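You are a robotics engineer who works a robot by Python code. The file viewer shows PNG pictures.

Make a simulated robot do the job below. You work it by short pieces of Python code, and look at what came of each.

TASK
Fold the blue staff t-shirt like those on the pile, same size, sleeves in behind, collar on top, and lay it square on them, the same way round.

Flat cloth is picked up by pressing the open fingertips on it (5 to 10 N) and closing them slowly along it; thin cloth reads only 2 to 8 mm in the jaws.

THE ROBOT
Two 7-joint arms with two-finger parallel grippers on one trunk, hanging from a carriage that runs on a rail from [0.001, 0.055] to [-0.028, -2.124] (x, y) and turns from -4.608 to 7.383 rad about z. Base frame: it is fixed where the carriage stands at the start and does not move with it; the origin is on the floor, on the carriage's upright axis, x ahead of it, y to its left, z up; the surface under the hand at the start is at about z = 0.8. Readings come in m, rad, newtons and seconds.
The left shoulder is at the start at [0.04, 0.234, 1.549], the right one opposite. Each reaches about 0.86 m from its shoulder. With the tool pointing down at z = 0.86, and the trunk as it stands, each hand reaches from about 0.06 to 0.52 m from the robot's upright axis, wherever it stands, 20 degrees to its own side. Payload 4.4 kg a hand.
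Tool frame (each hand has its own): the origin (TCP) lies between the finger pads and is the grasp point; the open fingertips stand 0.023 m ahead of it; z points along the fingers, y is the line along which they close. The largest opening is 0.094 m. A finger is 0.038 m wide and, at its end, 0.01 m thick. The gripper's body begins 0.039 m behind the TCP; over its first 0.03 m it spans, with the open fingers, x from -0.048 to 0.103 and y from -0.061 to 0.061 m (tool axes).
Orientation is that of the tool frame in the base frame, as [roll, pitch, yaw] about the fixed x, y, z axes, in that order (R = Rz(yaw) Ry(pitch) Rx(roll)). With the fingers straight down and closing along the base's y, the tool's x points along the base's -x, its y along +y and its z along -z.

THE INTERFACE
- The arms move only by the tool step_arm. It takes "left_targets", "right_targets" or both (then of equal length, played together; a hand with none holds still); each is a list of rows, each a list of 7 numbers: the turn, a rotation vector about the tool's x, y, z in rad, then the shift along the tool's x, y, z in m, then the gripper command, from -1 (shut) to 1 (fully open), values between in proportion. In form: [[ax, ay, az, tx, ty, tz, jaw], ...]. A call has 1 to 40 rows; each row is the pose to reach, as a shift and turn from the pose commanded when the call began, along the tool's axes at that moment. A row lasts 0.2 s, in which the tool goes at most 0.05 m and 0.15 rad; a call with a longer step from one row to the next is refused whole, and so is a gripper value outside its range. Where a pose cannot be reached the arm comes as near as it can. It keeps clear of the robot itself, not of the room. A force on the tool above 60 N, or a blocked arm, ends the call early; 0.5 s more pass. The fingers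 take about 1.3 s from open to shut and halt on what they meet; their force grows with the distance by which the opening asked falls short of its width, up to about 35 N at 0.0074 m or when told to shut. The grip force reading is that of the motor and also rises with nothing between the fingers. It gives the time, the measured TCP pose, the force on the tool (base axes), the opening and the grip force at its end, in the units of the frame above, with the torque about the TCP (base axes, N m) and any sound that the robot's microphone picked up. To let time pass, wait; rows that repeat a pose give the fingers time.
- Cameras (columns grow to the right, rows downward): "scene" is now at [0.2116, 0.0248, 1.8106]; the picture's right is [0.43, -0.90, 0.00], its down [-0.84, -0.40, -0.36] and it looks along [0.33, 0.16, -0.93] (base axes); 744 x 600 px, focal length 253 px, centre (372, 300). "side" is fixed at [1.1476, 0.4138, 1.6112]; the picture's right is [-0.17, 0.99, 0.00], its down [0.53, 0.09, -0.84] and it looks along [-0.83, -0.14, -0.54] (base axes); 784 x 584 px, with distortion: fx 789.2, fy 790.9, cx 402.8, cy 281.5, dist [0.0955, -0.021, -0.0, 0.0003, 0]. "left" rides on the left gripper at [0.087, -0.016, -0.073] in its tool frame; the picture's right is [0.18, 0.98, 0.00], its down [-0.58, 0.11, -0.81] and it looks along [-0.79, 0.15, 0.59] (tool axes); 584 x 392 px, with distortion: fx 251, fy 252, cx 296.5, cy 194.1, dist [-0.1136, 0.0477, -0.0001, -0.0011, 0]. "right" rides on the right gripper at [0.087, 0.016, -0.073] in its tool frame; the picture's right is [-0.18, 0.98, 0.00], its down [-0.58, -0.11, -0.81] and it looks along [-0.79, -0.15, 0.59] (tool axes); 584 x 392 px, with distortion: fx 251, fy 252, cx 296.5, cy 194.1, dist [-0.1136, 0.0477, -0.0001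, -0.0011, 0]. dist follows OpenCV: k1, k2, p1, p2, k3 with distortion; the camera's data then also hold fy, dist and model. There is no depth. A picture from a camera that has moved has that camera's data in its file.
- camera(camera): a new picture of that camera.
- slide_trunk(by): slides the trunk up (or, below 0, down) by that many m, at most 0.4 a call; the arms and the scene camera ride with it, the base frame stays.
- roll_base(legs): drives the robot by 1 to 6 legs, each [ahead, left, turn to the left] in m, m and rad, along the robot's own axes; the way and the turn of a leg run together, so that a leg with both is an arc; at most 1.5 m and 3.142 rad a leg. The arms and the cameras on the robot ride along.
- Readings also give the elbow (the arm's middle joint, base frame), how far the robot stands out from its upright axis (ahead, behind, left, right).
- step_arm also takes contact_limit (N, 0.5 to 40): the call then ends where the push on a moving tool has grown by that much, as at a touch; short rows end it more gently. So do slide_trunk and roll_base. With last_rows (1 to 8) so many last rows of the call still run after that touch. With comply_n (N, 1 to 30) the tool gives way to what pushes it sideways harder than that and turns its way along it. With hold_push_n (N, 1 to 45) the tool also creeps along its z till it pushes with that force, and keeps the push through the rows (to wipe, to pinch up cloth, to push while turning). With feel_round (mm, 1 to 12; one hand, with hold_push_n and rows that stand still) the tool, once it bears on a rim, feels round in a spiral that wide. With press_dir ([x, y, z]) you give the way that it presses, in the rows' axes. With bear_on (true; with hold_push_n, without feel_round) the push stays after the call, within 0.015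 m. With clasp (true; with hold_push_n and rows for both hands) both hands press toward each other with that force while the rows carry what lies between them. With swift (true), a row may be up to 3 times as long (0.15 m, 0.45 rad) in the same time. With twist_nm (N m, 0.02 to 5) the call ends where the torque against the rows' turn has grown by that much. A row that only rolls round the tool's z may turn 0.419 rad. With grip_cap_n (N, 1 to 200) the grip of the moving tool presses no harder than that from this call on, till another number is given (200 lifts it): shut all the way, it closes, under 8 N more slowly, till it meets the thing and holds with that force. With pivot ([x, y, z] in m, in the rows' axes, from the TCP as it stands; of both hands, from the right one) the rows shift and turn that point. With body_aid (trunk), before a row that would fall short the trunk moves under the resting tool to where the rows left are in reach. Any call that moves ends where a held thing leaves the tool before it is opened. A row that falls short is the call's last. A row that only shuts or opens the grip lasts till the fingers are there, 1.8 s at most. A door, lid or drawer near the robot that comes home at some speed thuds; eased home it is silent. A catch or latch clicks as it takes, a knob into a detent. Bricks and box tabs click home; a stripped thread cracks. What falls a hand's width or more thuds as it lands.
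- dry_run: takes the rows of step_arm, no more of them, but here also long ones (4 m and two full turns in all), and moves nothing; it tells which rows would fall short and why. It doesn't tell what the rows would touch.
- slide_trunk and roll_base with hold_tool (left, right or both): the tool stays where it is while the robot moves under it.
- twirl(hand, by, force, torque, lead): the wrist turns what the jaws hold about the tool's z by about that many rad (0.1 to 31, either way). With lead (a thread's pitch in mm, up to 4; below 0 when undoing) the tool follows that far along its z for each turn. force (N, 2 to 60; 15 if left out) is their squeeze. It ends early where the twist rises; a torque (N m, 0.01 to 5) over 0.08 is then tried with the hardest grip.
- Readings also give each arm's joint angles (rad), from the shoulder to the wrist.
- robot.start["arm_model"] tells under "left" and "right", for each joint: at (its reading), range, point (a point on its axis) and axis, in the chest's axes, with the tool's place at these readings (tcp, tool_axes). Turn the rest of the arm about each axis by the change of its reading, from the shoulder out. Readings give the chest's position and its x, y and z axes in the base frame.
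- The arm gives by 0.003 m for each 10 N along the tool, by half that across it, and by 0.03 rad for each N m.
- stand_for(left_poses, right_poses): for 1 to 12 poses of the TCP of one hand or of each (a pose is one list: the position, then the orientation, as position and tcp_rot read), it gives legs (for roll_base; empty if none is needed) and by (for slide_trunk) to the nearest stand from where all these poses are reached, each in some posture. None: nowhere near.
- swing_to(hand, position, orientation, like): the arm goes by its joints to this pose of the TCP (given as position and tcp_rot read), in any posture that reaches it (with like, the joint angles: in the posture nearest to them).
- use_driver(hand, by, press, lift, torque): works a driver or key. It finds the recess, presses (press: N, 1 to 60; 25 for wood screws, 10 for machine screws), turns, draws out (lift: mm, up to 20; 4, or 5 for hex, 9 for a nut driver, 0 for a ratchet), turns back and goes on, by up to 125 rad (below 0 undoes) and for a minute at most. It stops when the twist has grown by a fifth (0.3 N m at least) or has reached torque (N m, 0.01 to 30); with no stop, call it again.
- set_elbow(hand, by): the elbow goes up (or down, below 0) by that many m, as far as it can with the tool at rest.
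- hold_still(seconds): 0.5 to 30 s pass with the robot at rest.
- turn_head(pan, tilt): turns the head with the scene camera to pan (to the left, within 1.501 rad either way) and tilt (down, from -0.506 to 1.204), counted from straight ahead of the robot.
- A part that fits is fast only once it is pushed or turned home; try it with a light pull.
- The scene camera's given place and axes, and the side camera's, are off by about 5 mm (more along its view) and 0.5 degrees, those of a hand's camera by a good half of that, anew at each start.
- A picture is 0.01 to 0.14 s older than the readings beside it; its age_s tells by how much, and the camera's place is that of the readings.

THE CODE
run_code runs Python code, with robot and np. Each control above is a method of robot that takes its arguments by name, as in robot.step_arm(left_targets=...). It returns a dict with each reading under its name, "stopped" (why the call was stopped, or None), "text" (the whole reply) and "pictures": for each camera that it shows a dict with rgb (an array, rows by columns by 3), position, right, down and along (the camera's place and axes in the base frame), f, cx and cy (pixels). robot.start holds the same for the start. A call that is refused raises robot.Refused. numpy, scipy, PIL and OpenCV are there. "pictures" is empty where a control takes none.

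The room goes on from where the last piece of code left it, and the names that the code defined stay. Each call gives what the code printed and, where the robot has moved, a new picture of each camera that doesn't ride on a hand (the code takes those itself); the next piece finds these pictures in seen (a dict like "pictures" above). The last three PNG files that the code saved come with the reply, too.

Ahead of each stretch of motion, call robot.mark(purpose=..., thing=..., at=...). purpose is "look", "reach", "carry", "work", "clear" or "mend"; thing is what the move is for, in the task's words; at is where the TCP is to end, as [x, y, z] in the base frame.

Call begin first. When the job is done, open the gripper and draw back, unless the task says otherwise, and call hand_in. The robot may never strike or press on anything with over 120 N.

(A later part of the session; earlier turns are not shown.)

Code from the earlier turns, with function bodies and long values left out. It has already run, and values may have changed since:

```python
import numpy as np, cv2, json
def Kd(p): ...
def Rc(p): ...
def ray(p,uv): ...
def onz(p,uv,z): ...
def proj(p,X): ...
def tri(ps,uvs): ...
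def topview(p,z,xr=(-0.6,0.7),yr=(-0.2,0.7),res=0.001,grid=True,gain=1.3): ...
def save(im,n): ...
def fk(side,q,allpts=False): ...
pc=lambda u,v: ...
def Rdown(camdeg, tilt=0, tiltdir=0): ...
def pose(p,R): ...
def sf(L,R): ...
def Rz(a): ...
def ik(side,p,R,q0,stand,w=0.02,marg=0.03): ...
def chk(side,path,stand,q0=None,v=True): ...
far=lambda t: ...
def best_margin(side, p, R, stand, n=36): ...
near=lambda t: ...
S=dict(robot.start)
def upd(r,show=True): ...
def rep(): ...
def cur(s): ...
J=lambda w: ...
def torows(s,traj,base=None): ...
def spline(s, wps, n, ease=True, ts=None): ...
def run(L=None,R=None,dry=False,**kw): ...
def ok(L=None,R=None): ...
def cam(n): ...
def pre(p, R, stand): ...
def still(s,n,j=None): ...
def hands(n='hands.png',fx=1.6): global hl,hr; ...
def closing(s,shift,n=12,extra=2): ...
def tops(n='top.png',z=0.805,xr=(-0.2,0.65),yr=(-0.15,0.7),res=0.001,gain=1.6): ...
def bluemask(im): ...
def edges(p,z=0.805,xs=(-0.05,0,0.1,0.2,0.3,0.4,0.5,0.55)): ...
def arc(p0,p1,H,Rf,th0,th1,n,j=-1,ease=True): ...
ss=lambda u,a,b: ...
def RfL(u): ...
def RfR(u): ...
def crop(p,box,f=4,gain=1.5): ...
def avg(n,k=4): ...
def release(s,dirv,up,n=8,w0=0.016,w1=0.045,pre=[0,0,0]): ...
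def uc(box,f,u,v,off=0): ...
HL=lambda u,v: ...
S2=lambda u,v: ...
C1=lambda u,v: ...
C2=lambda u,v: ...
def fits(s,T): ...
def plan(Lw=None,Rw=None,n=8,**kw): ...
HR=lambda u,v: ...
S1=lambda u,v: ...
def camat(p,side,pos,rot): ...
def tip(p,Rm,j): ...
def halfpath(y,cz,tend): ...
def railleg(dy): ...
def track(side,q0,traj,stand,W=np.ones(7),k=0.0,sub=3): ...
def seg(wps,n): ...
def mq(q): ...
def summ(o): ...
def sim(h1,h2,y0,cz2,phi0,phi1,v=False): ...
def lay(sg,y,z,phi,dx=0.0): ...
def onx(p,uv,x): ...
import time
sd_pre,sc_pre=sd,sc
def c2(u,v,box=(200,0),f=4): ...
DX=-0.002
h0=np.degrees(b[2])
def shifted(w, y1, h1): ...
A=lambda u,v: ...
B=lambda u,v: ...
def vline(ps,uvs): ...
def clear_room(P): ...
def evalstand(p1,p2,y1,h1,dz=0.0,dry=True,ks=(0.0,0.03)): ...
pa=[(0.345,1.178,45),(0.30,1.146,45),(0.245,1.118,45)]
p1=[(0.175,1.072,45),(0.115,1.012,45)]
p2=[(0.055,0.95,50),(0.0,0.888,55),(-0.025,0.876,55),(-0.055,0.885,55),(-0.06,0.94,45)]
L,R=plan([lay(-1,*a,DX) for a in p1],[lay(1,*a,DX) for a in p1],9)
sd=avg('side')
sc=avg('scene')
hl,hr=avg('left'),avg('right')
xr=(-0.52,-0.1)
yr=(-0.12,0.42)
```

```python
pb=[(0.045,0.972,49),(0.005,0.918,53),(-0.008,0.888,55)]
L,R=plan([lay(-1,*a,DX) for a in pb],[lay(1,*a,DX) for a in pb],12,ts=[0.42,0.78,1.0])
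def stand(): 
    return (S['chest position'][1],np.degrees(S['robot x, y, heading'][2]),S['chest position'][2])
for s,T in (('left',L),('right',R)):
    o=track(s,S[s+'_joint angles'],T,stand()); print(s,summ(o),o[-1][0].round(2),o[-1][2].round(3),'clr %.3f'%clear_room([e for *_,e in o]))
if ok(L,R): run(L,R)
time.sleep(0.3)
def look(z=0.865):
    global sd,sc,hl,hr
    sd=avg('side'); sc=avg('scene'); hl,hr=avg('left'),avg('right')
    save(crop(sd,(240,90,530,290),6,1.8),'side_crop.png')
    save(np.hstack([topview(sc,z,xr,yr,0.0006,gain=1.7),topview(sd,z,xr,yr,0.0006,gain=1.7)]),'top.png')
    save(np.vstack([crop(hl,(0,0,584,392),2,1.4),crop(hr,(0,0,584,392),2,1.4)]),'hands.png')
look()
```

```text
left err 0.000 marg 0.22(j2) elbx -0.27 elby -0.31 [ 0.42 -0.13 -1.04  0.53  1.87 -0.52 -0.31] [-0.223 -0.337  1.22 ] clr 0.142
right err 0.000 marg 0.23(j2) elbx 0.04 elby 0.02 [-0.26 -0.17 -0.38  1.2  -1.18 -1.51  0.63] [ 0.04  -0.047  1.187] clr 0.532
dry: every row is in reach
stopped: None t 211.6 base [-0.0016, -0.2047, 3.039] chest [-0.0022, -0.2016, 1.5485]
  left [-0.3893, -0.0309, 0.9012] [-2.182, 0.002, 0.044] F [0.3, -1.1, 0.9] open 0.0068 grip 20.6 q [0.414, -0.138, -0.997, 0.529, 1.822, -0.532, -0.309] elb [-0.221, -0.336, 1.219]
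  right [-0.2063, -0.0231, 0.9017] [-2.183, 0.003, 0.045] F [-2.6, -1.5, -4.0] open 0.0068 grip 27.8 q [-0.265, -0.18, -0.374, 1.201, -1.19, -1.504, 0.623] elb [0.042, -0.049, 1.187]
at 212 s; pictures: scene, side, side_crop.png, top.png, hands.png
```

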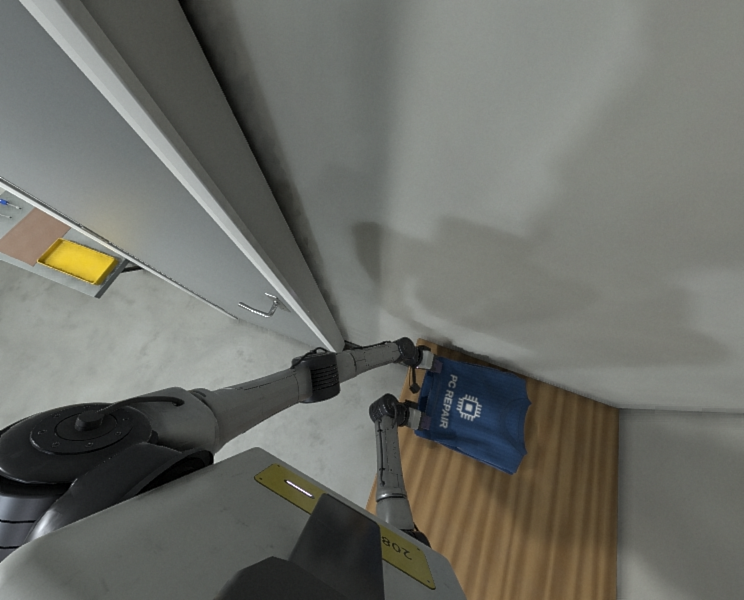

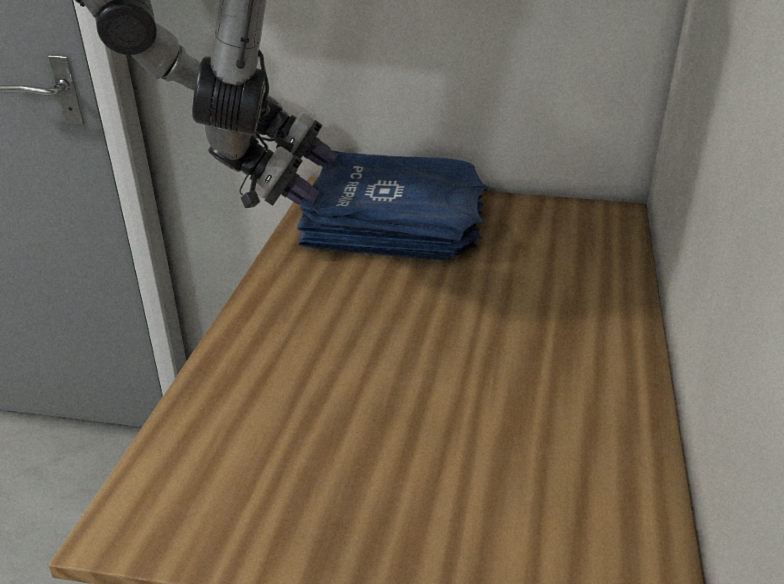

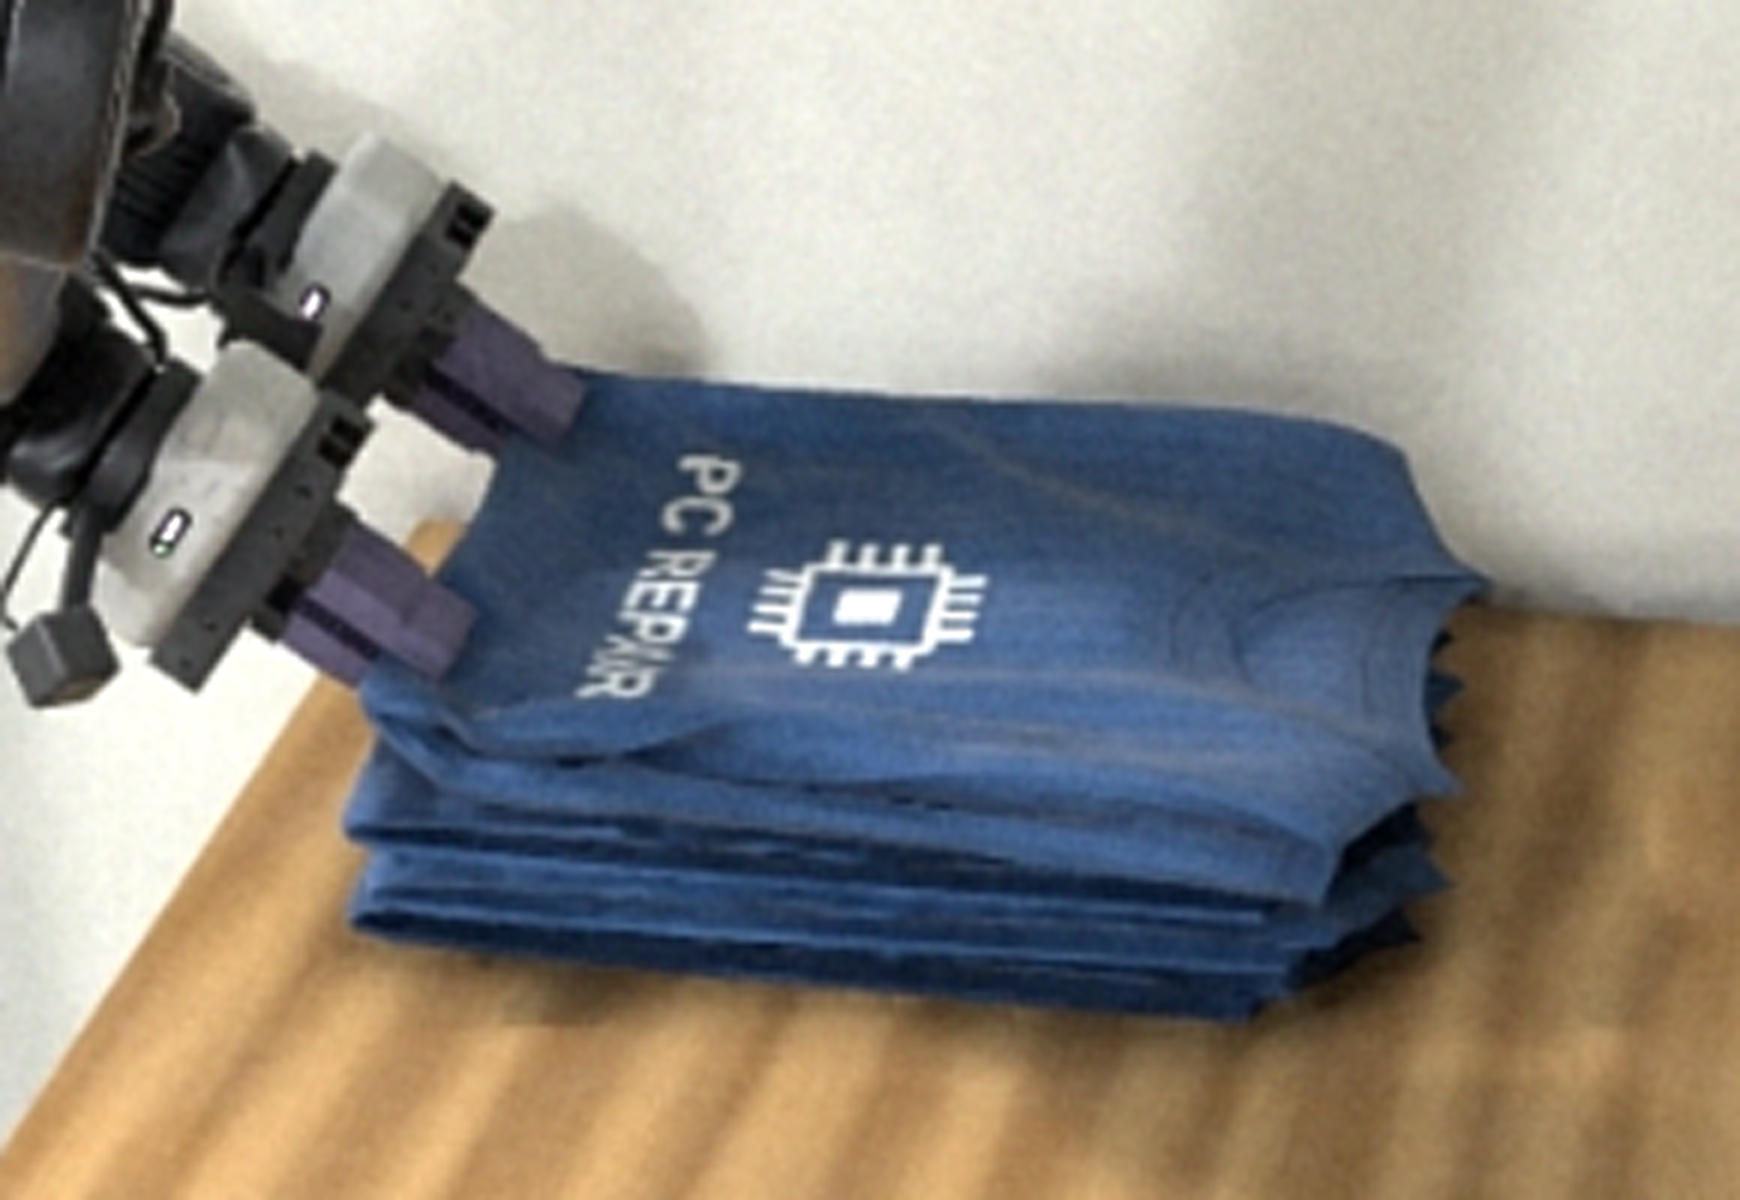

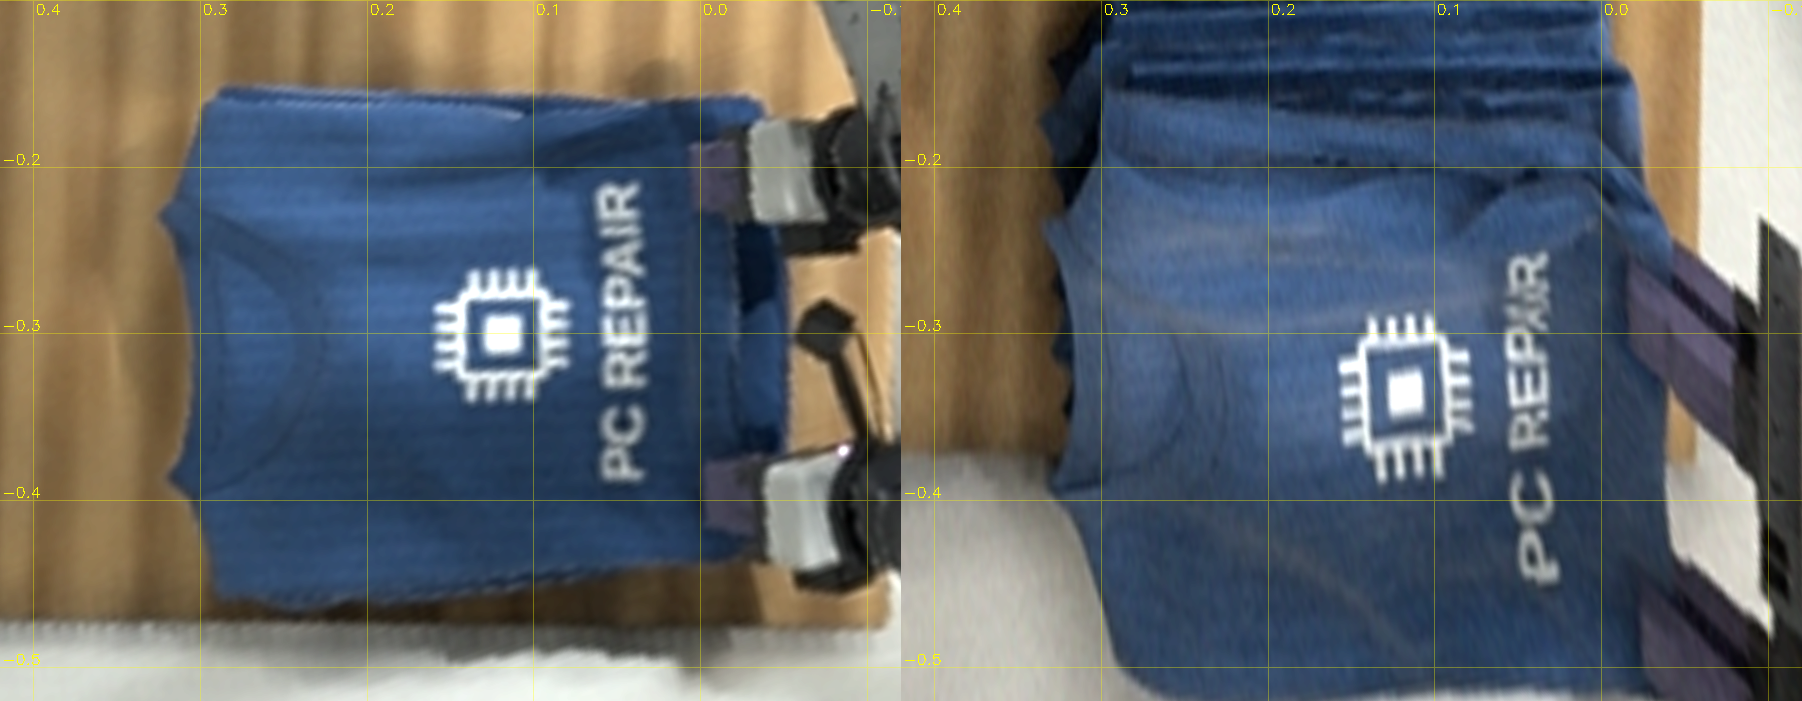

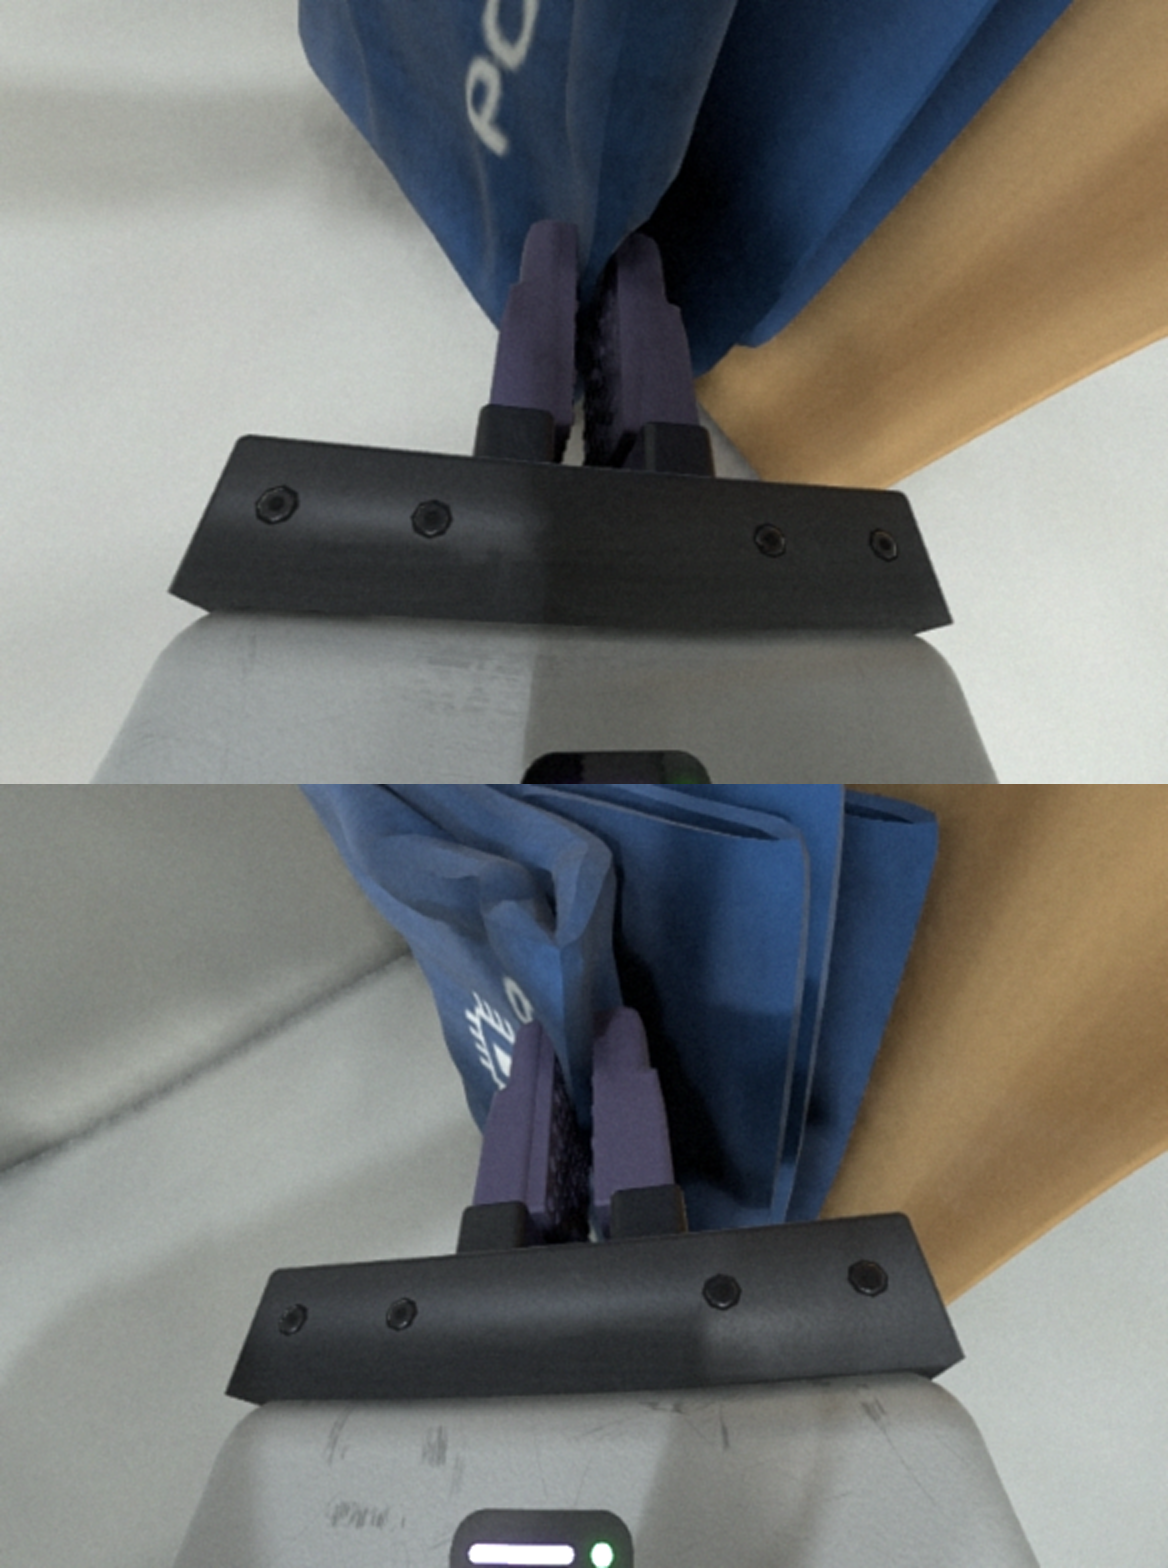

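```python
def tv(p,u,v,z,res=0.0006,off=0): return proj(p,[[xr[1]-v*res,yr[1]-(u-off)*res,z]])[0]
C=lambda u,v:c2(u,v,(240,90),6)
for k,(a,b_) in {'logo':((503,334),(865,605)),'far tip':((168,482),(1492,585)),'near tip':((160,215),(1460,790)),'far sh':((218,595),(1402,452)),'near sh':((203,105),(1336,848)),'P':((640,478),(682,457)),'R':((604,188),(650,700))}.items():
    X,e=tri([sc,sd],[[tv(sc,*a,0.865)],[C(*b_)]]); print(k,X.round(4),np.round(e,4))
print('pile')
P4=lambda u,v:c2(u,v,(200,0),4)
for k,(a,b_) in {'logo':((520,333),(722,808)),'near tip':((177,228),(1116,920)),'near sh':((222,119),(1003,958)),'near fold':((760,98),(390,912)),'far fold':((768,543),(515,678))}.items():
    X,e=tri([sc_pre,sd_pre],[[tv(sc_pre,*a,0.852)],[P4(*b_)]]); print(k,X.round(4),np.round(e,4))
save(crop(sc,(390,330,560,490),9,1.9),'sc_crop.png')
save(np.vstack([crop(sd_pre,(280,140,520,270),7,2.0),crop(sd,(280,140,520,270),7,2.0)]),'side_cmp.png')
```

```text
logo [-0.3011  0.1185  0.8801] [0.0054 0.0054]
far tip [-0.3924  0.3284  0.8599] [0.0058 0.0058]
near tip [-0.2308  0.3309  0.864 ] [0.0058 0.0058]
far sh [-0.456   0.2886  0.8794] [0.0064 0.0064]
near sh [-0.165   0.2975  0.876 ] [0.0048 0.0048]
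P [-0.3843  0.0349  0.8914] [0.0058 0.0058]
R [-0.2155  0.0602  0.8816] [0.0074 0.0074]
pile
logo [-0.3007  0.1115  0.8551] [0.0041 0.0041]
near tip [-0.2385  0.3231  0.8414] [0.0052 0.0052]
near sh [-0.1708  0.282   0.857 ] [0.0031 0.0031]
near fold [-0.161  -0.0299  0.8564] [0.0065 0.0065]
far fold [-0.426  -0.0343  0.8603] [0.0069 0.0069]
at 212 s; pictures: sc_crop.png, side_cmp.png
```

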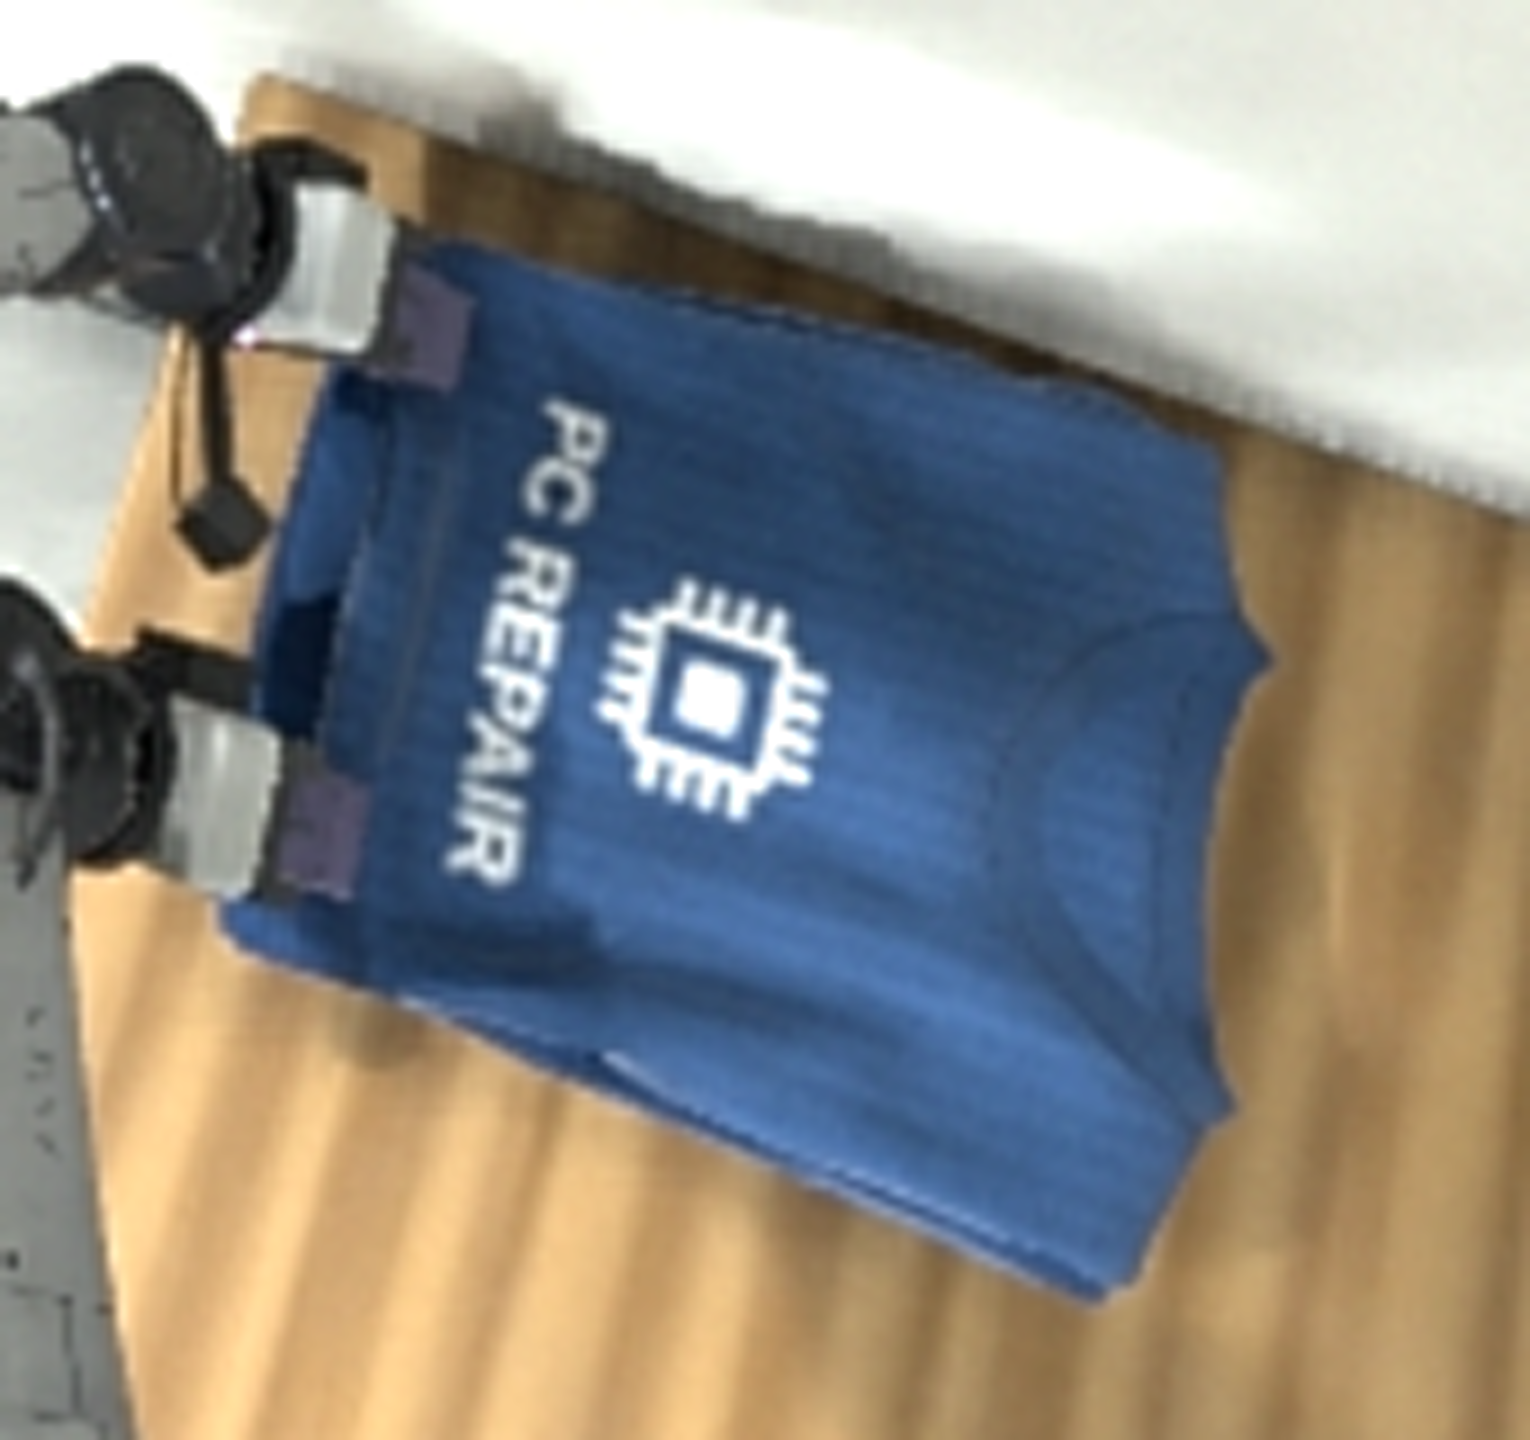

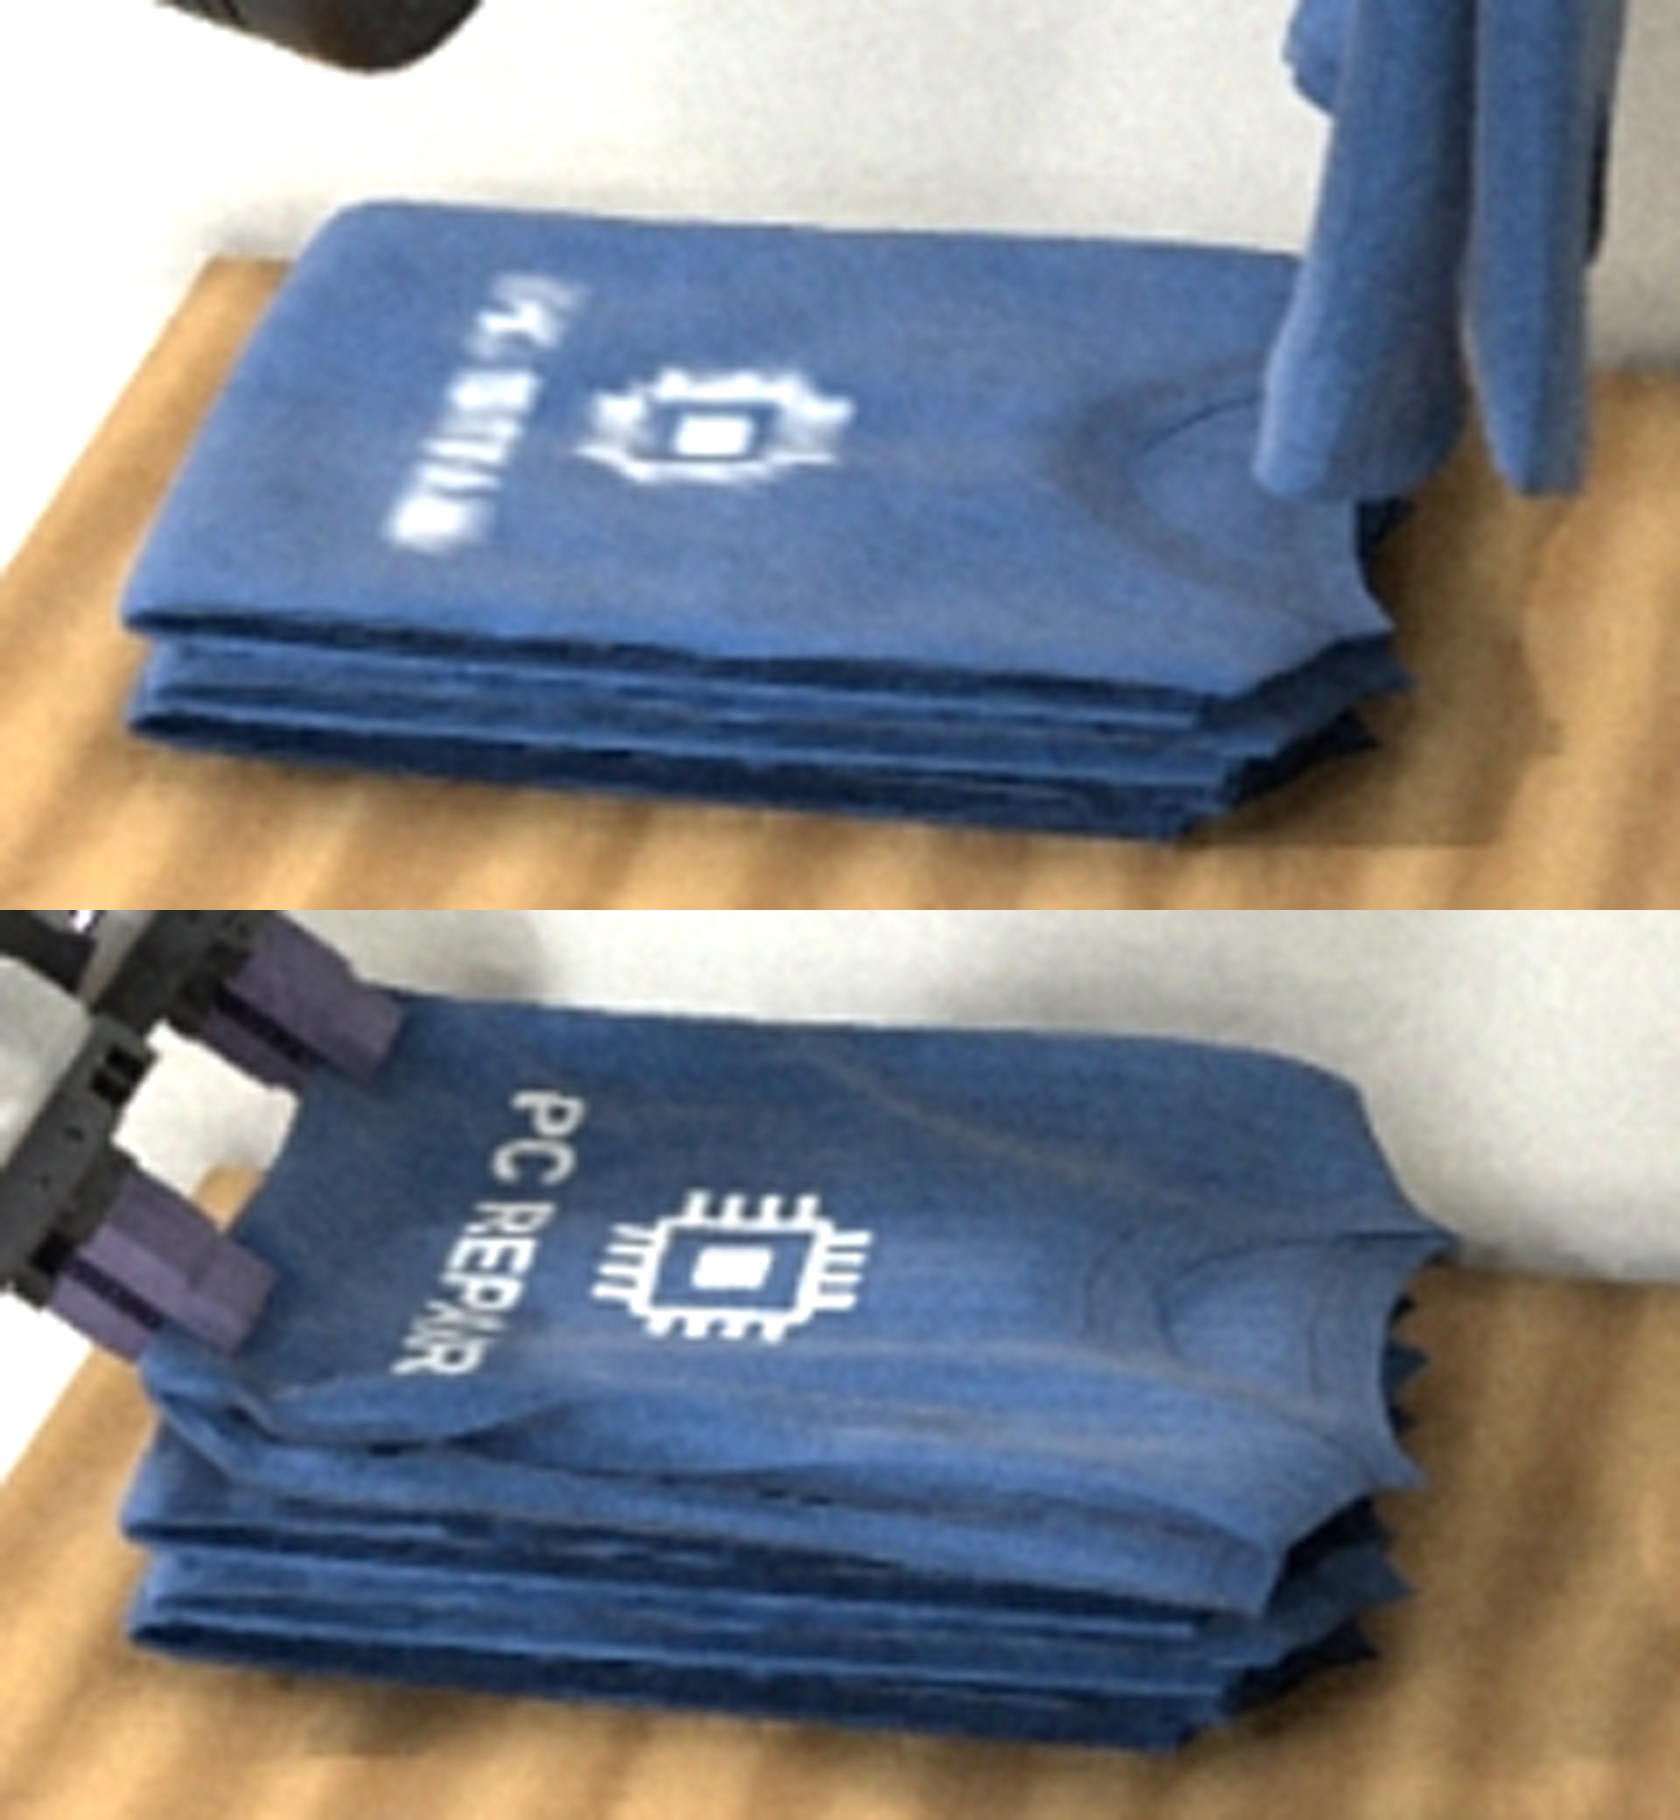

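```python
pc=[(-0.021,0.875,60)]
# check placing plus the later withdrawal first
pw=[(-0.021,0.875,60),(-0.055,0.880,60),(-0.085,0.915,55),(-0.095,0.99,45)]
L,R=plan([lay(-1,*a,DX) for a in pw],[lay(1,*a,DX) for a in pw],16)
for s,T in (('left',L),('right',R)):
    o=track(s,S[s+'_joint angles'],T,stand()); print(s,summ(o),o[-1][0].round(2),o[-1][2].round(3),'clr %.3f'%clear_room([e for *_,e in o]))
ok(L,R)
L,R=plan([lay(-1,*a,DX) for a in pc],[lay(1,*a,DX) for a in pc],5)
if ok(L,R): run(L,R)
look(0.875)
```

```text
left err 0.002 marg 0.16(j2) elbx -0.29 elby -0.30 [ 0.62  0.36 -1.5   1.44  1.02 -0.47  1.12] [-0.287 -0.513  1.255] clr 0.085
right err 0.000 marg 0.10(j2) elbx 0.01 elby -0.05 [-0.43 -0.3  -0.48  1.61 -1.2  -1.63  0.37] [ 0.091 -0.101  1.216] clr 0.498
dry: left hand would fall short: row 5 (row 5: the arm is stretched; short by 0.006 m and 0.017 rad; another posture of the arm reaches the last pose; with body_aid the robot looks for a place from which the rows are in reach)
dry: left hand would fall short: row 5 (row 5: the arm is stretched; short by 0.006 m and 0.017 rad; the last pose is in reach with the trunk moved by -0.1 m; with body_aid the robot looks for a place from which the rows are in reach)
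at 212 s; pictures: scene, side, side_crop.png, top.png, hands.png
```

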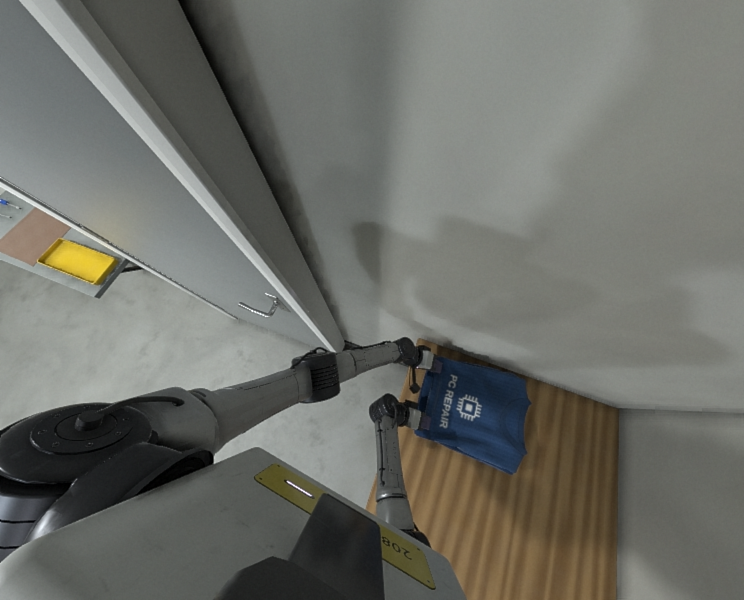

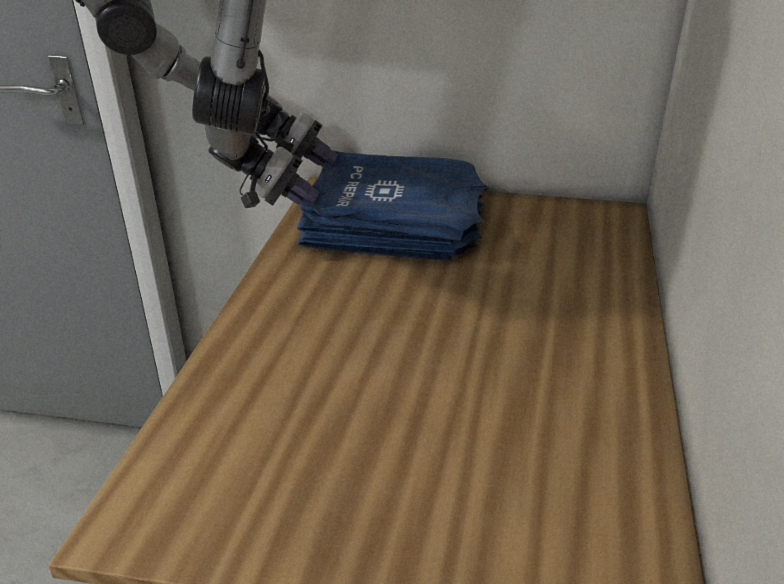

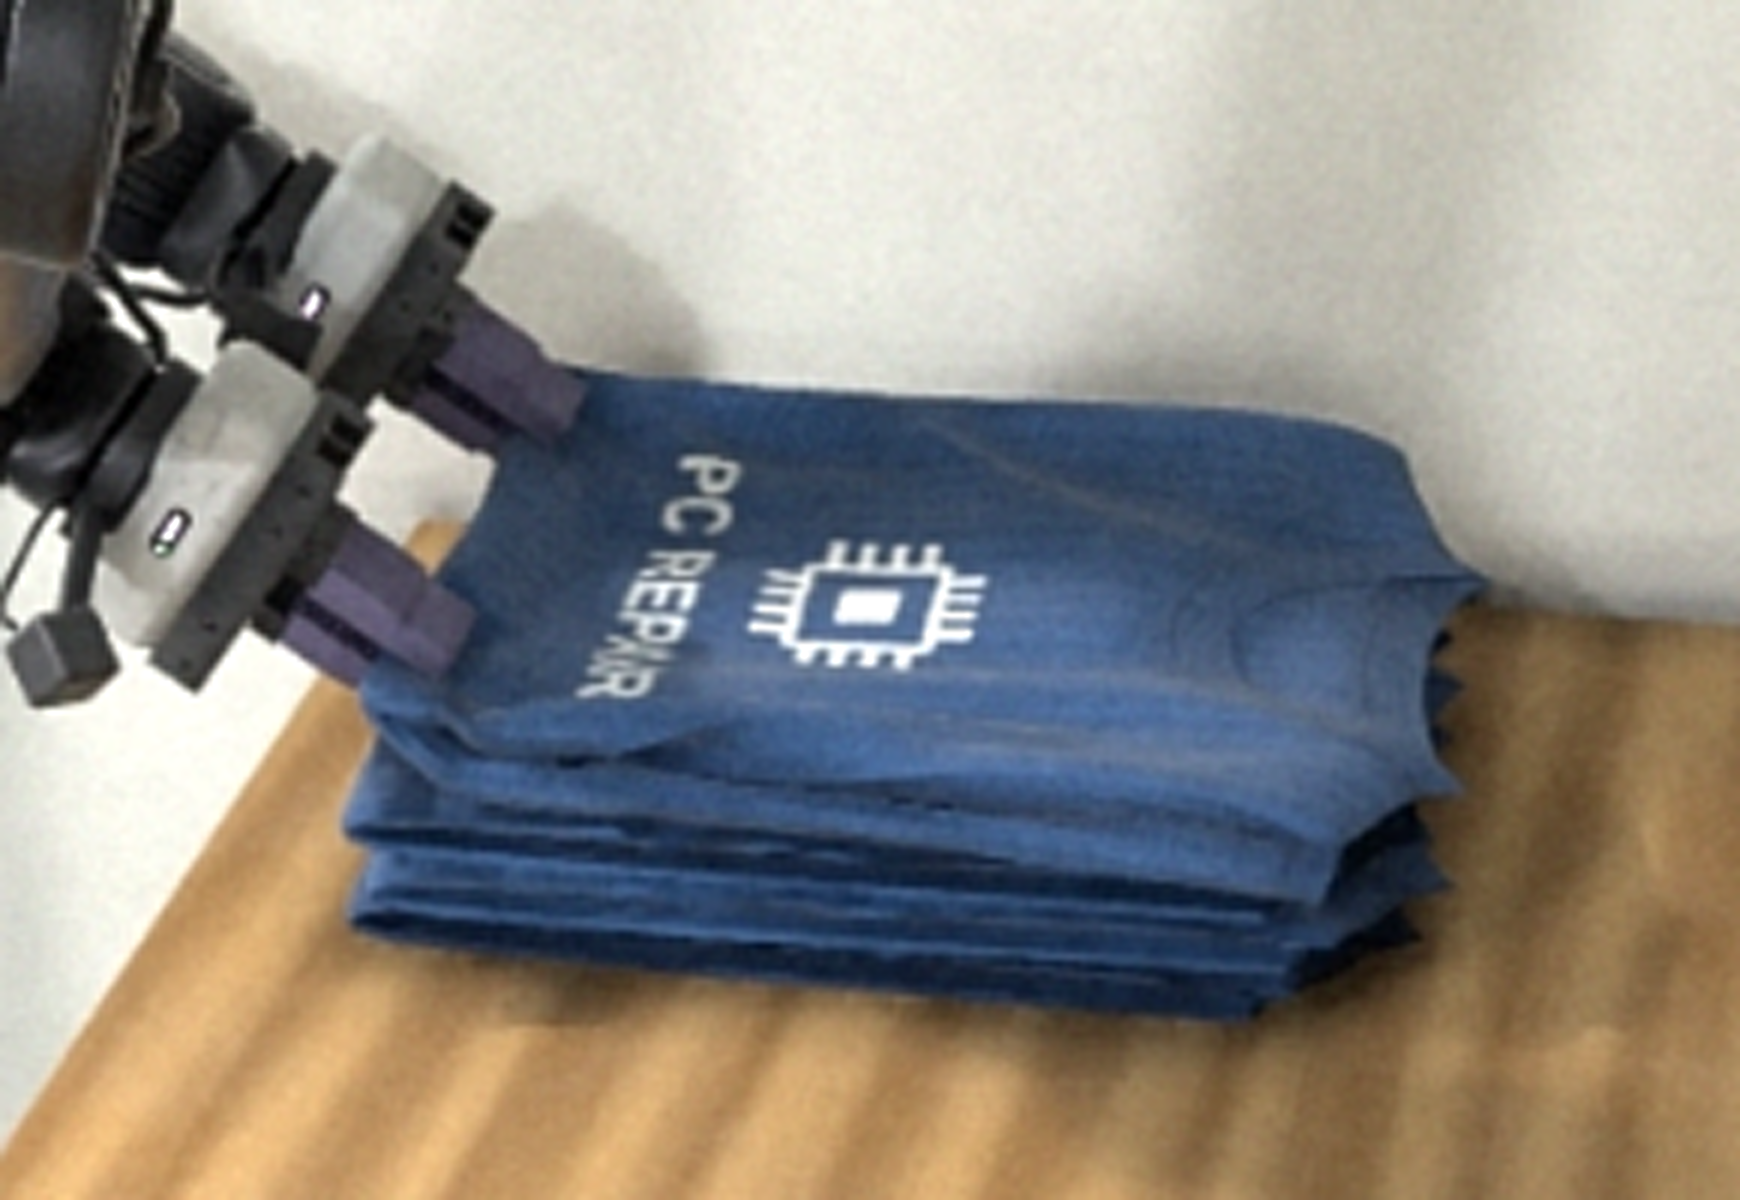

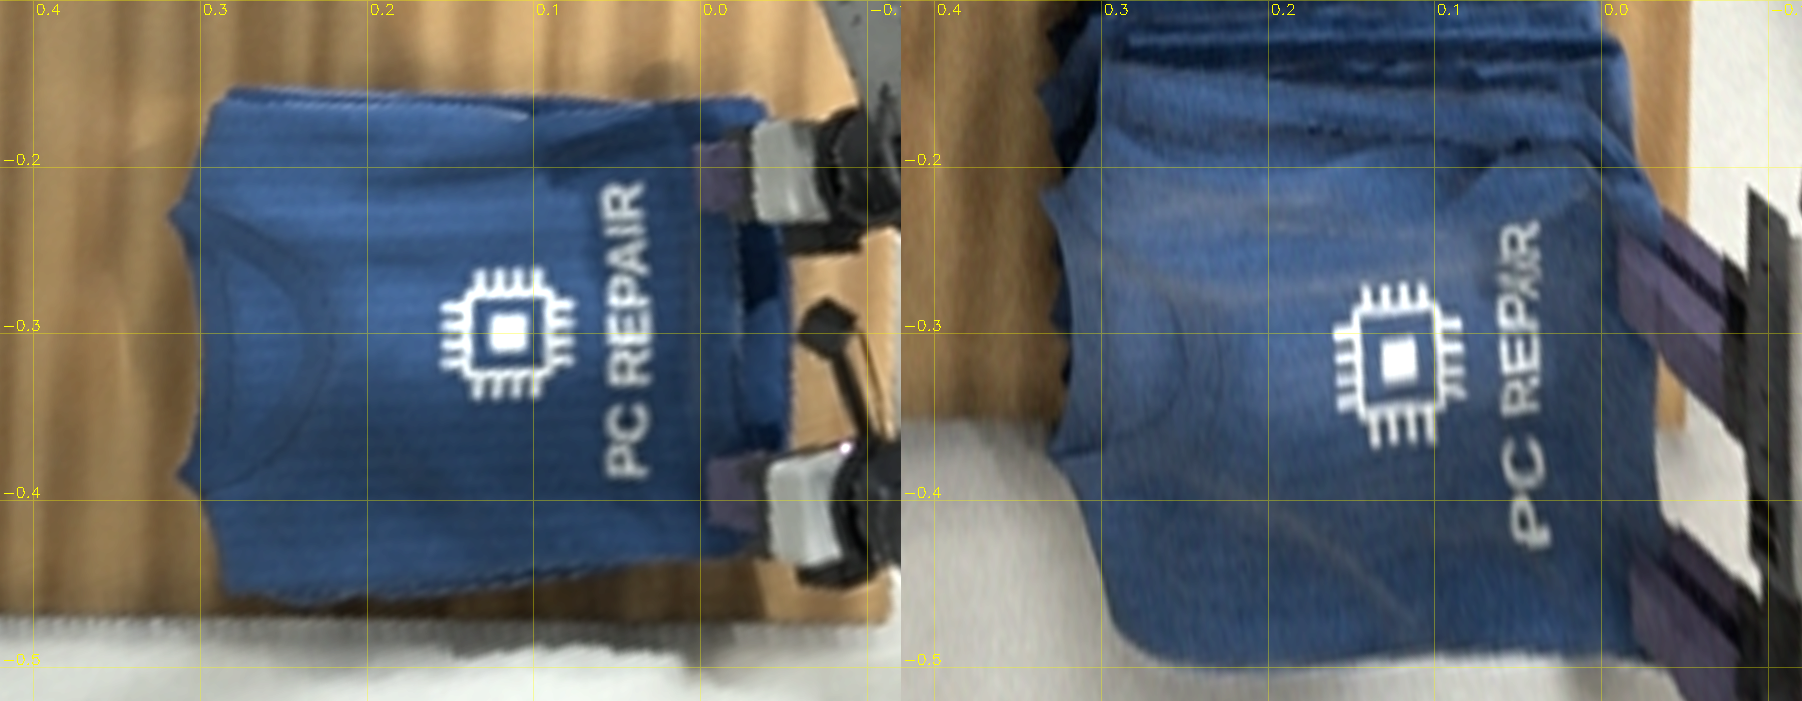

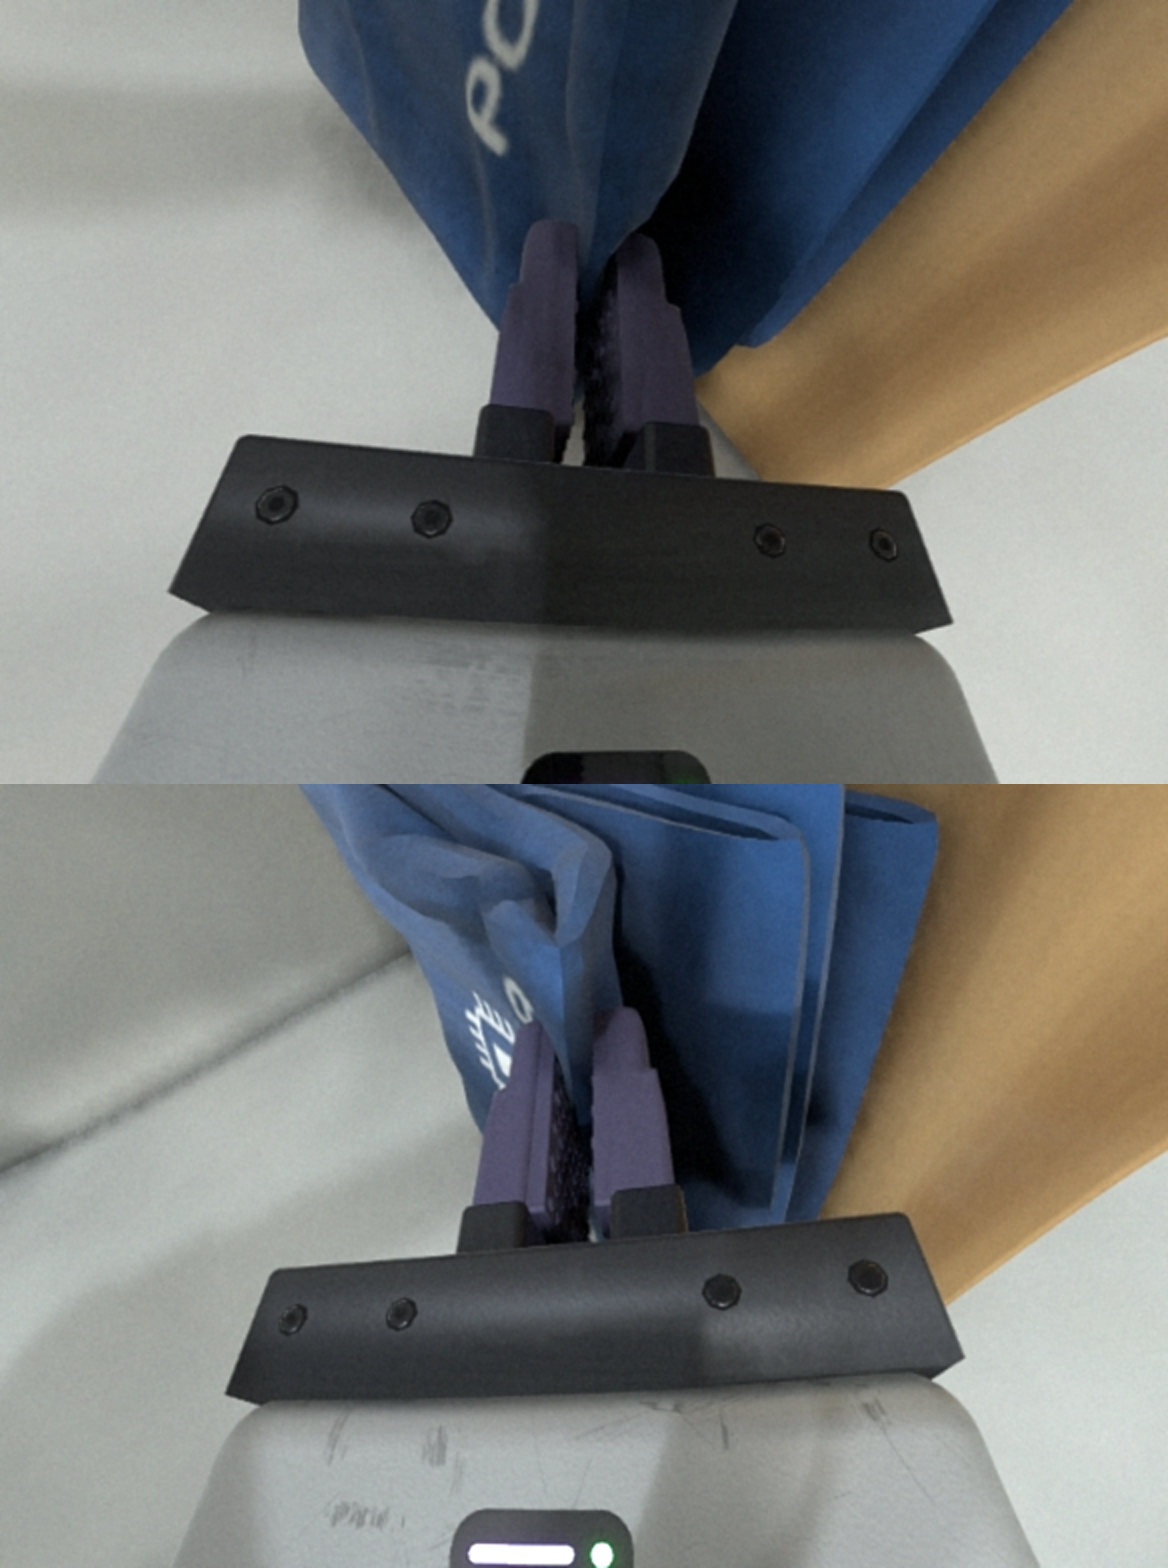

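```python
for ph in (55,54,52):
    pc=[(-0.021,0.875,ph)]
    L,R=plan([lay(-1,*a,DX) for a in pc],[lay(1,*a,DX) for a in pc],5)
    if ok(L,R):
        run(L,R); break
sd=avg('side'); sc=avg('scene'); hl,hr=avg('left'),avg('right')
save(crop(sd,(240,90,530,290),6,1.8),'side_crop.png')
save(np.hstack([topview(sc,0.875,xr,yr,0.0006,gain=1.7),crop(hr,(150,0,500,350),2,1.5)[:700]]) if topview(sc,0.875,xr,yr,0.0006).shape[0]==700 else topview(sc,0.875,xr,yr,0.0006,gain=1.7),'top.png')
```

```text
dry: every row is in reach
stopped: None t 213.1 base [-0.0016, -0.2047, 3.039] chest [-0.0022, -0.2014, 1.5483]
  left [-0.3883, -0.043, 0.8889] [-2.182, 0.002, 0.045] F [-0.2, 0.2, 2.0] open 0.007 grip 20.7 q [0.414, -0.157, -0.937, 0.442, 1.868, -0.569, -0.429] elb [-0.221, -0.33, 1.221]
  right [-0.2067, -0.0352, 0.8879] [-2.178, -0.003, 0.044] F [-1.1, -0.9, -3.2] open 0.0068 grip 28.5 q [-0.209, -0.168, -0.445, 1.094, -1.133, -1.543, 0.7] elb [0.023, -0.045, 1.184]
at 215 s; pictures: scene, side, side_crop.png, top.png
```

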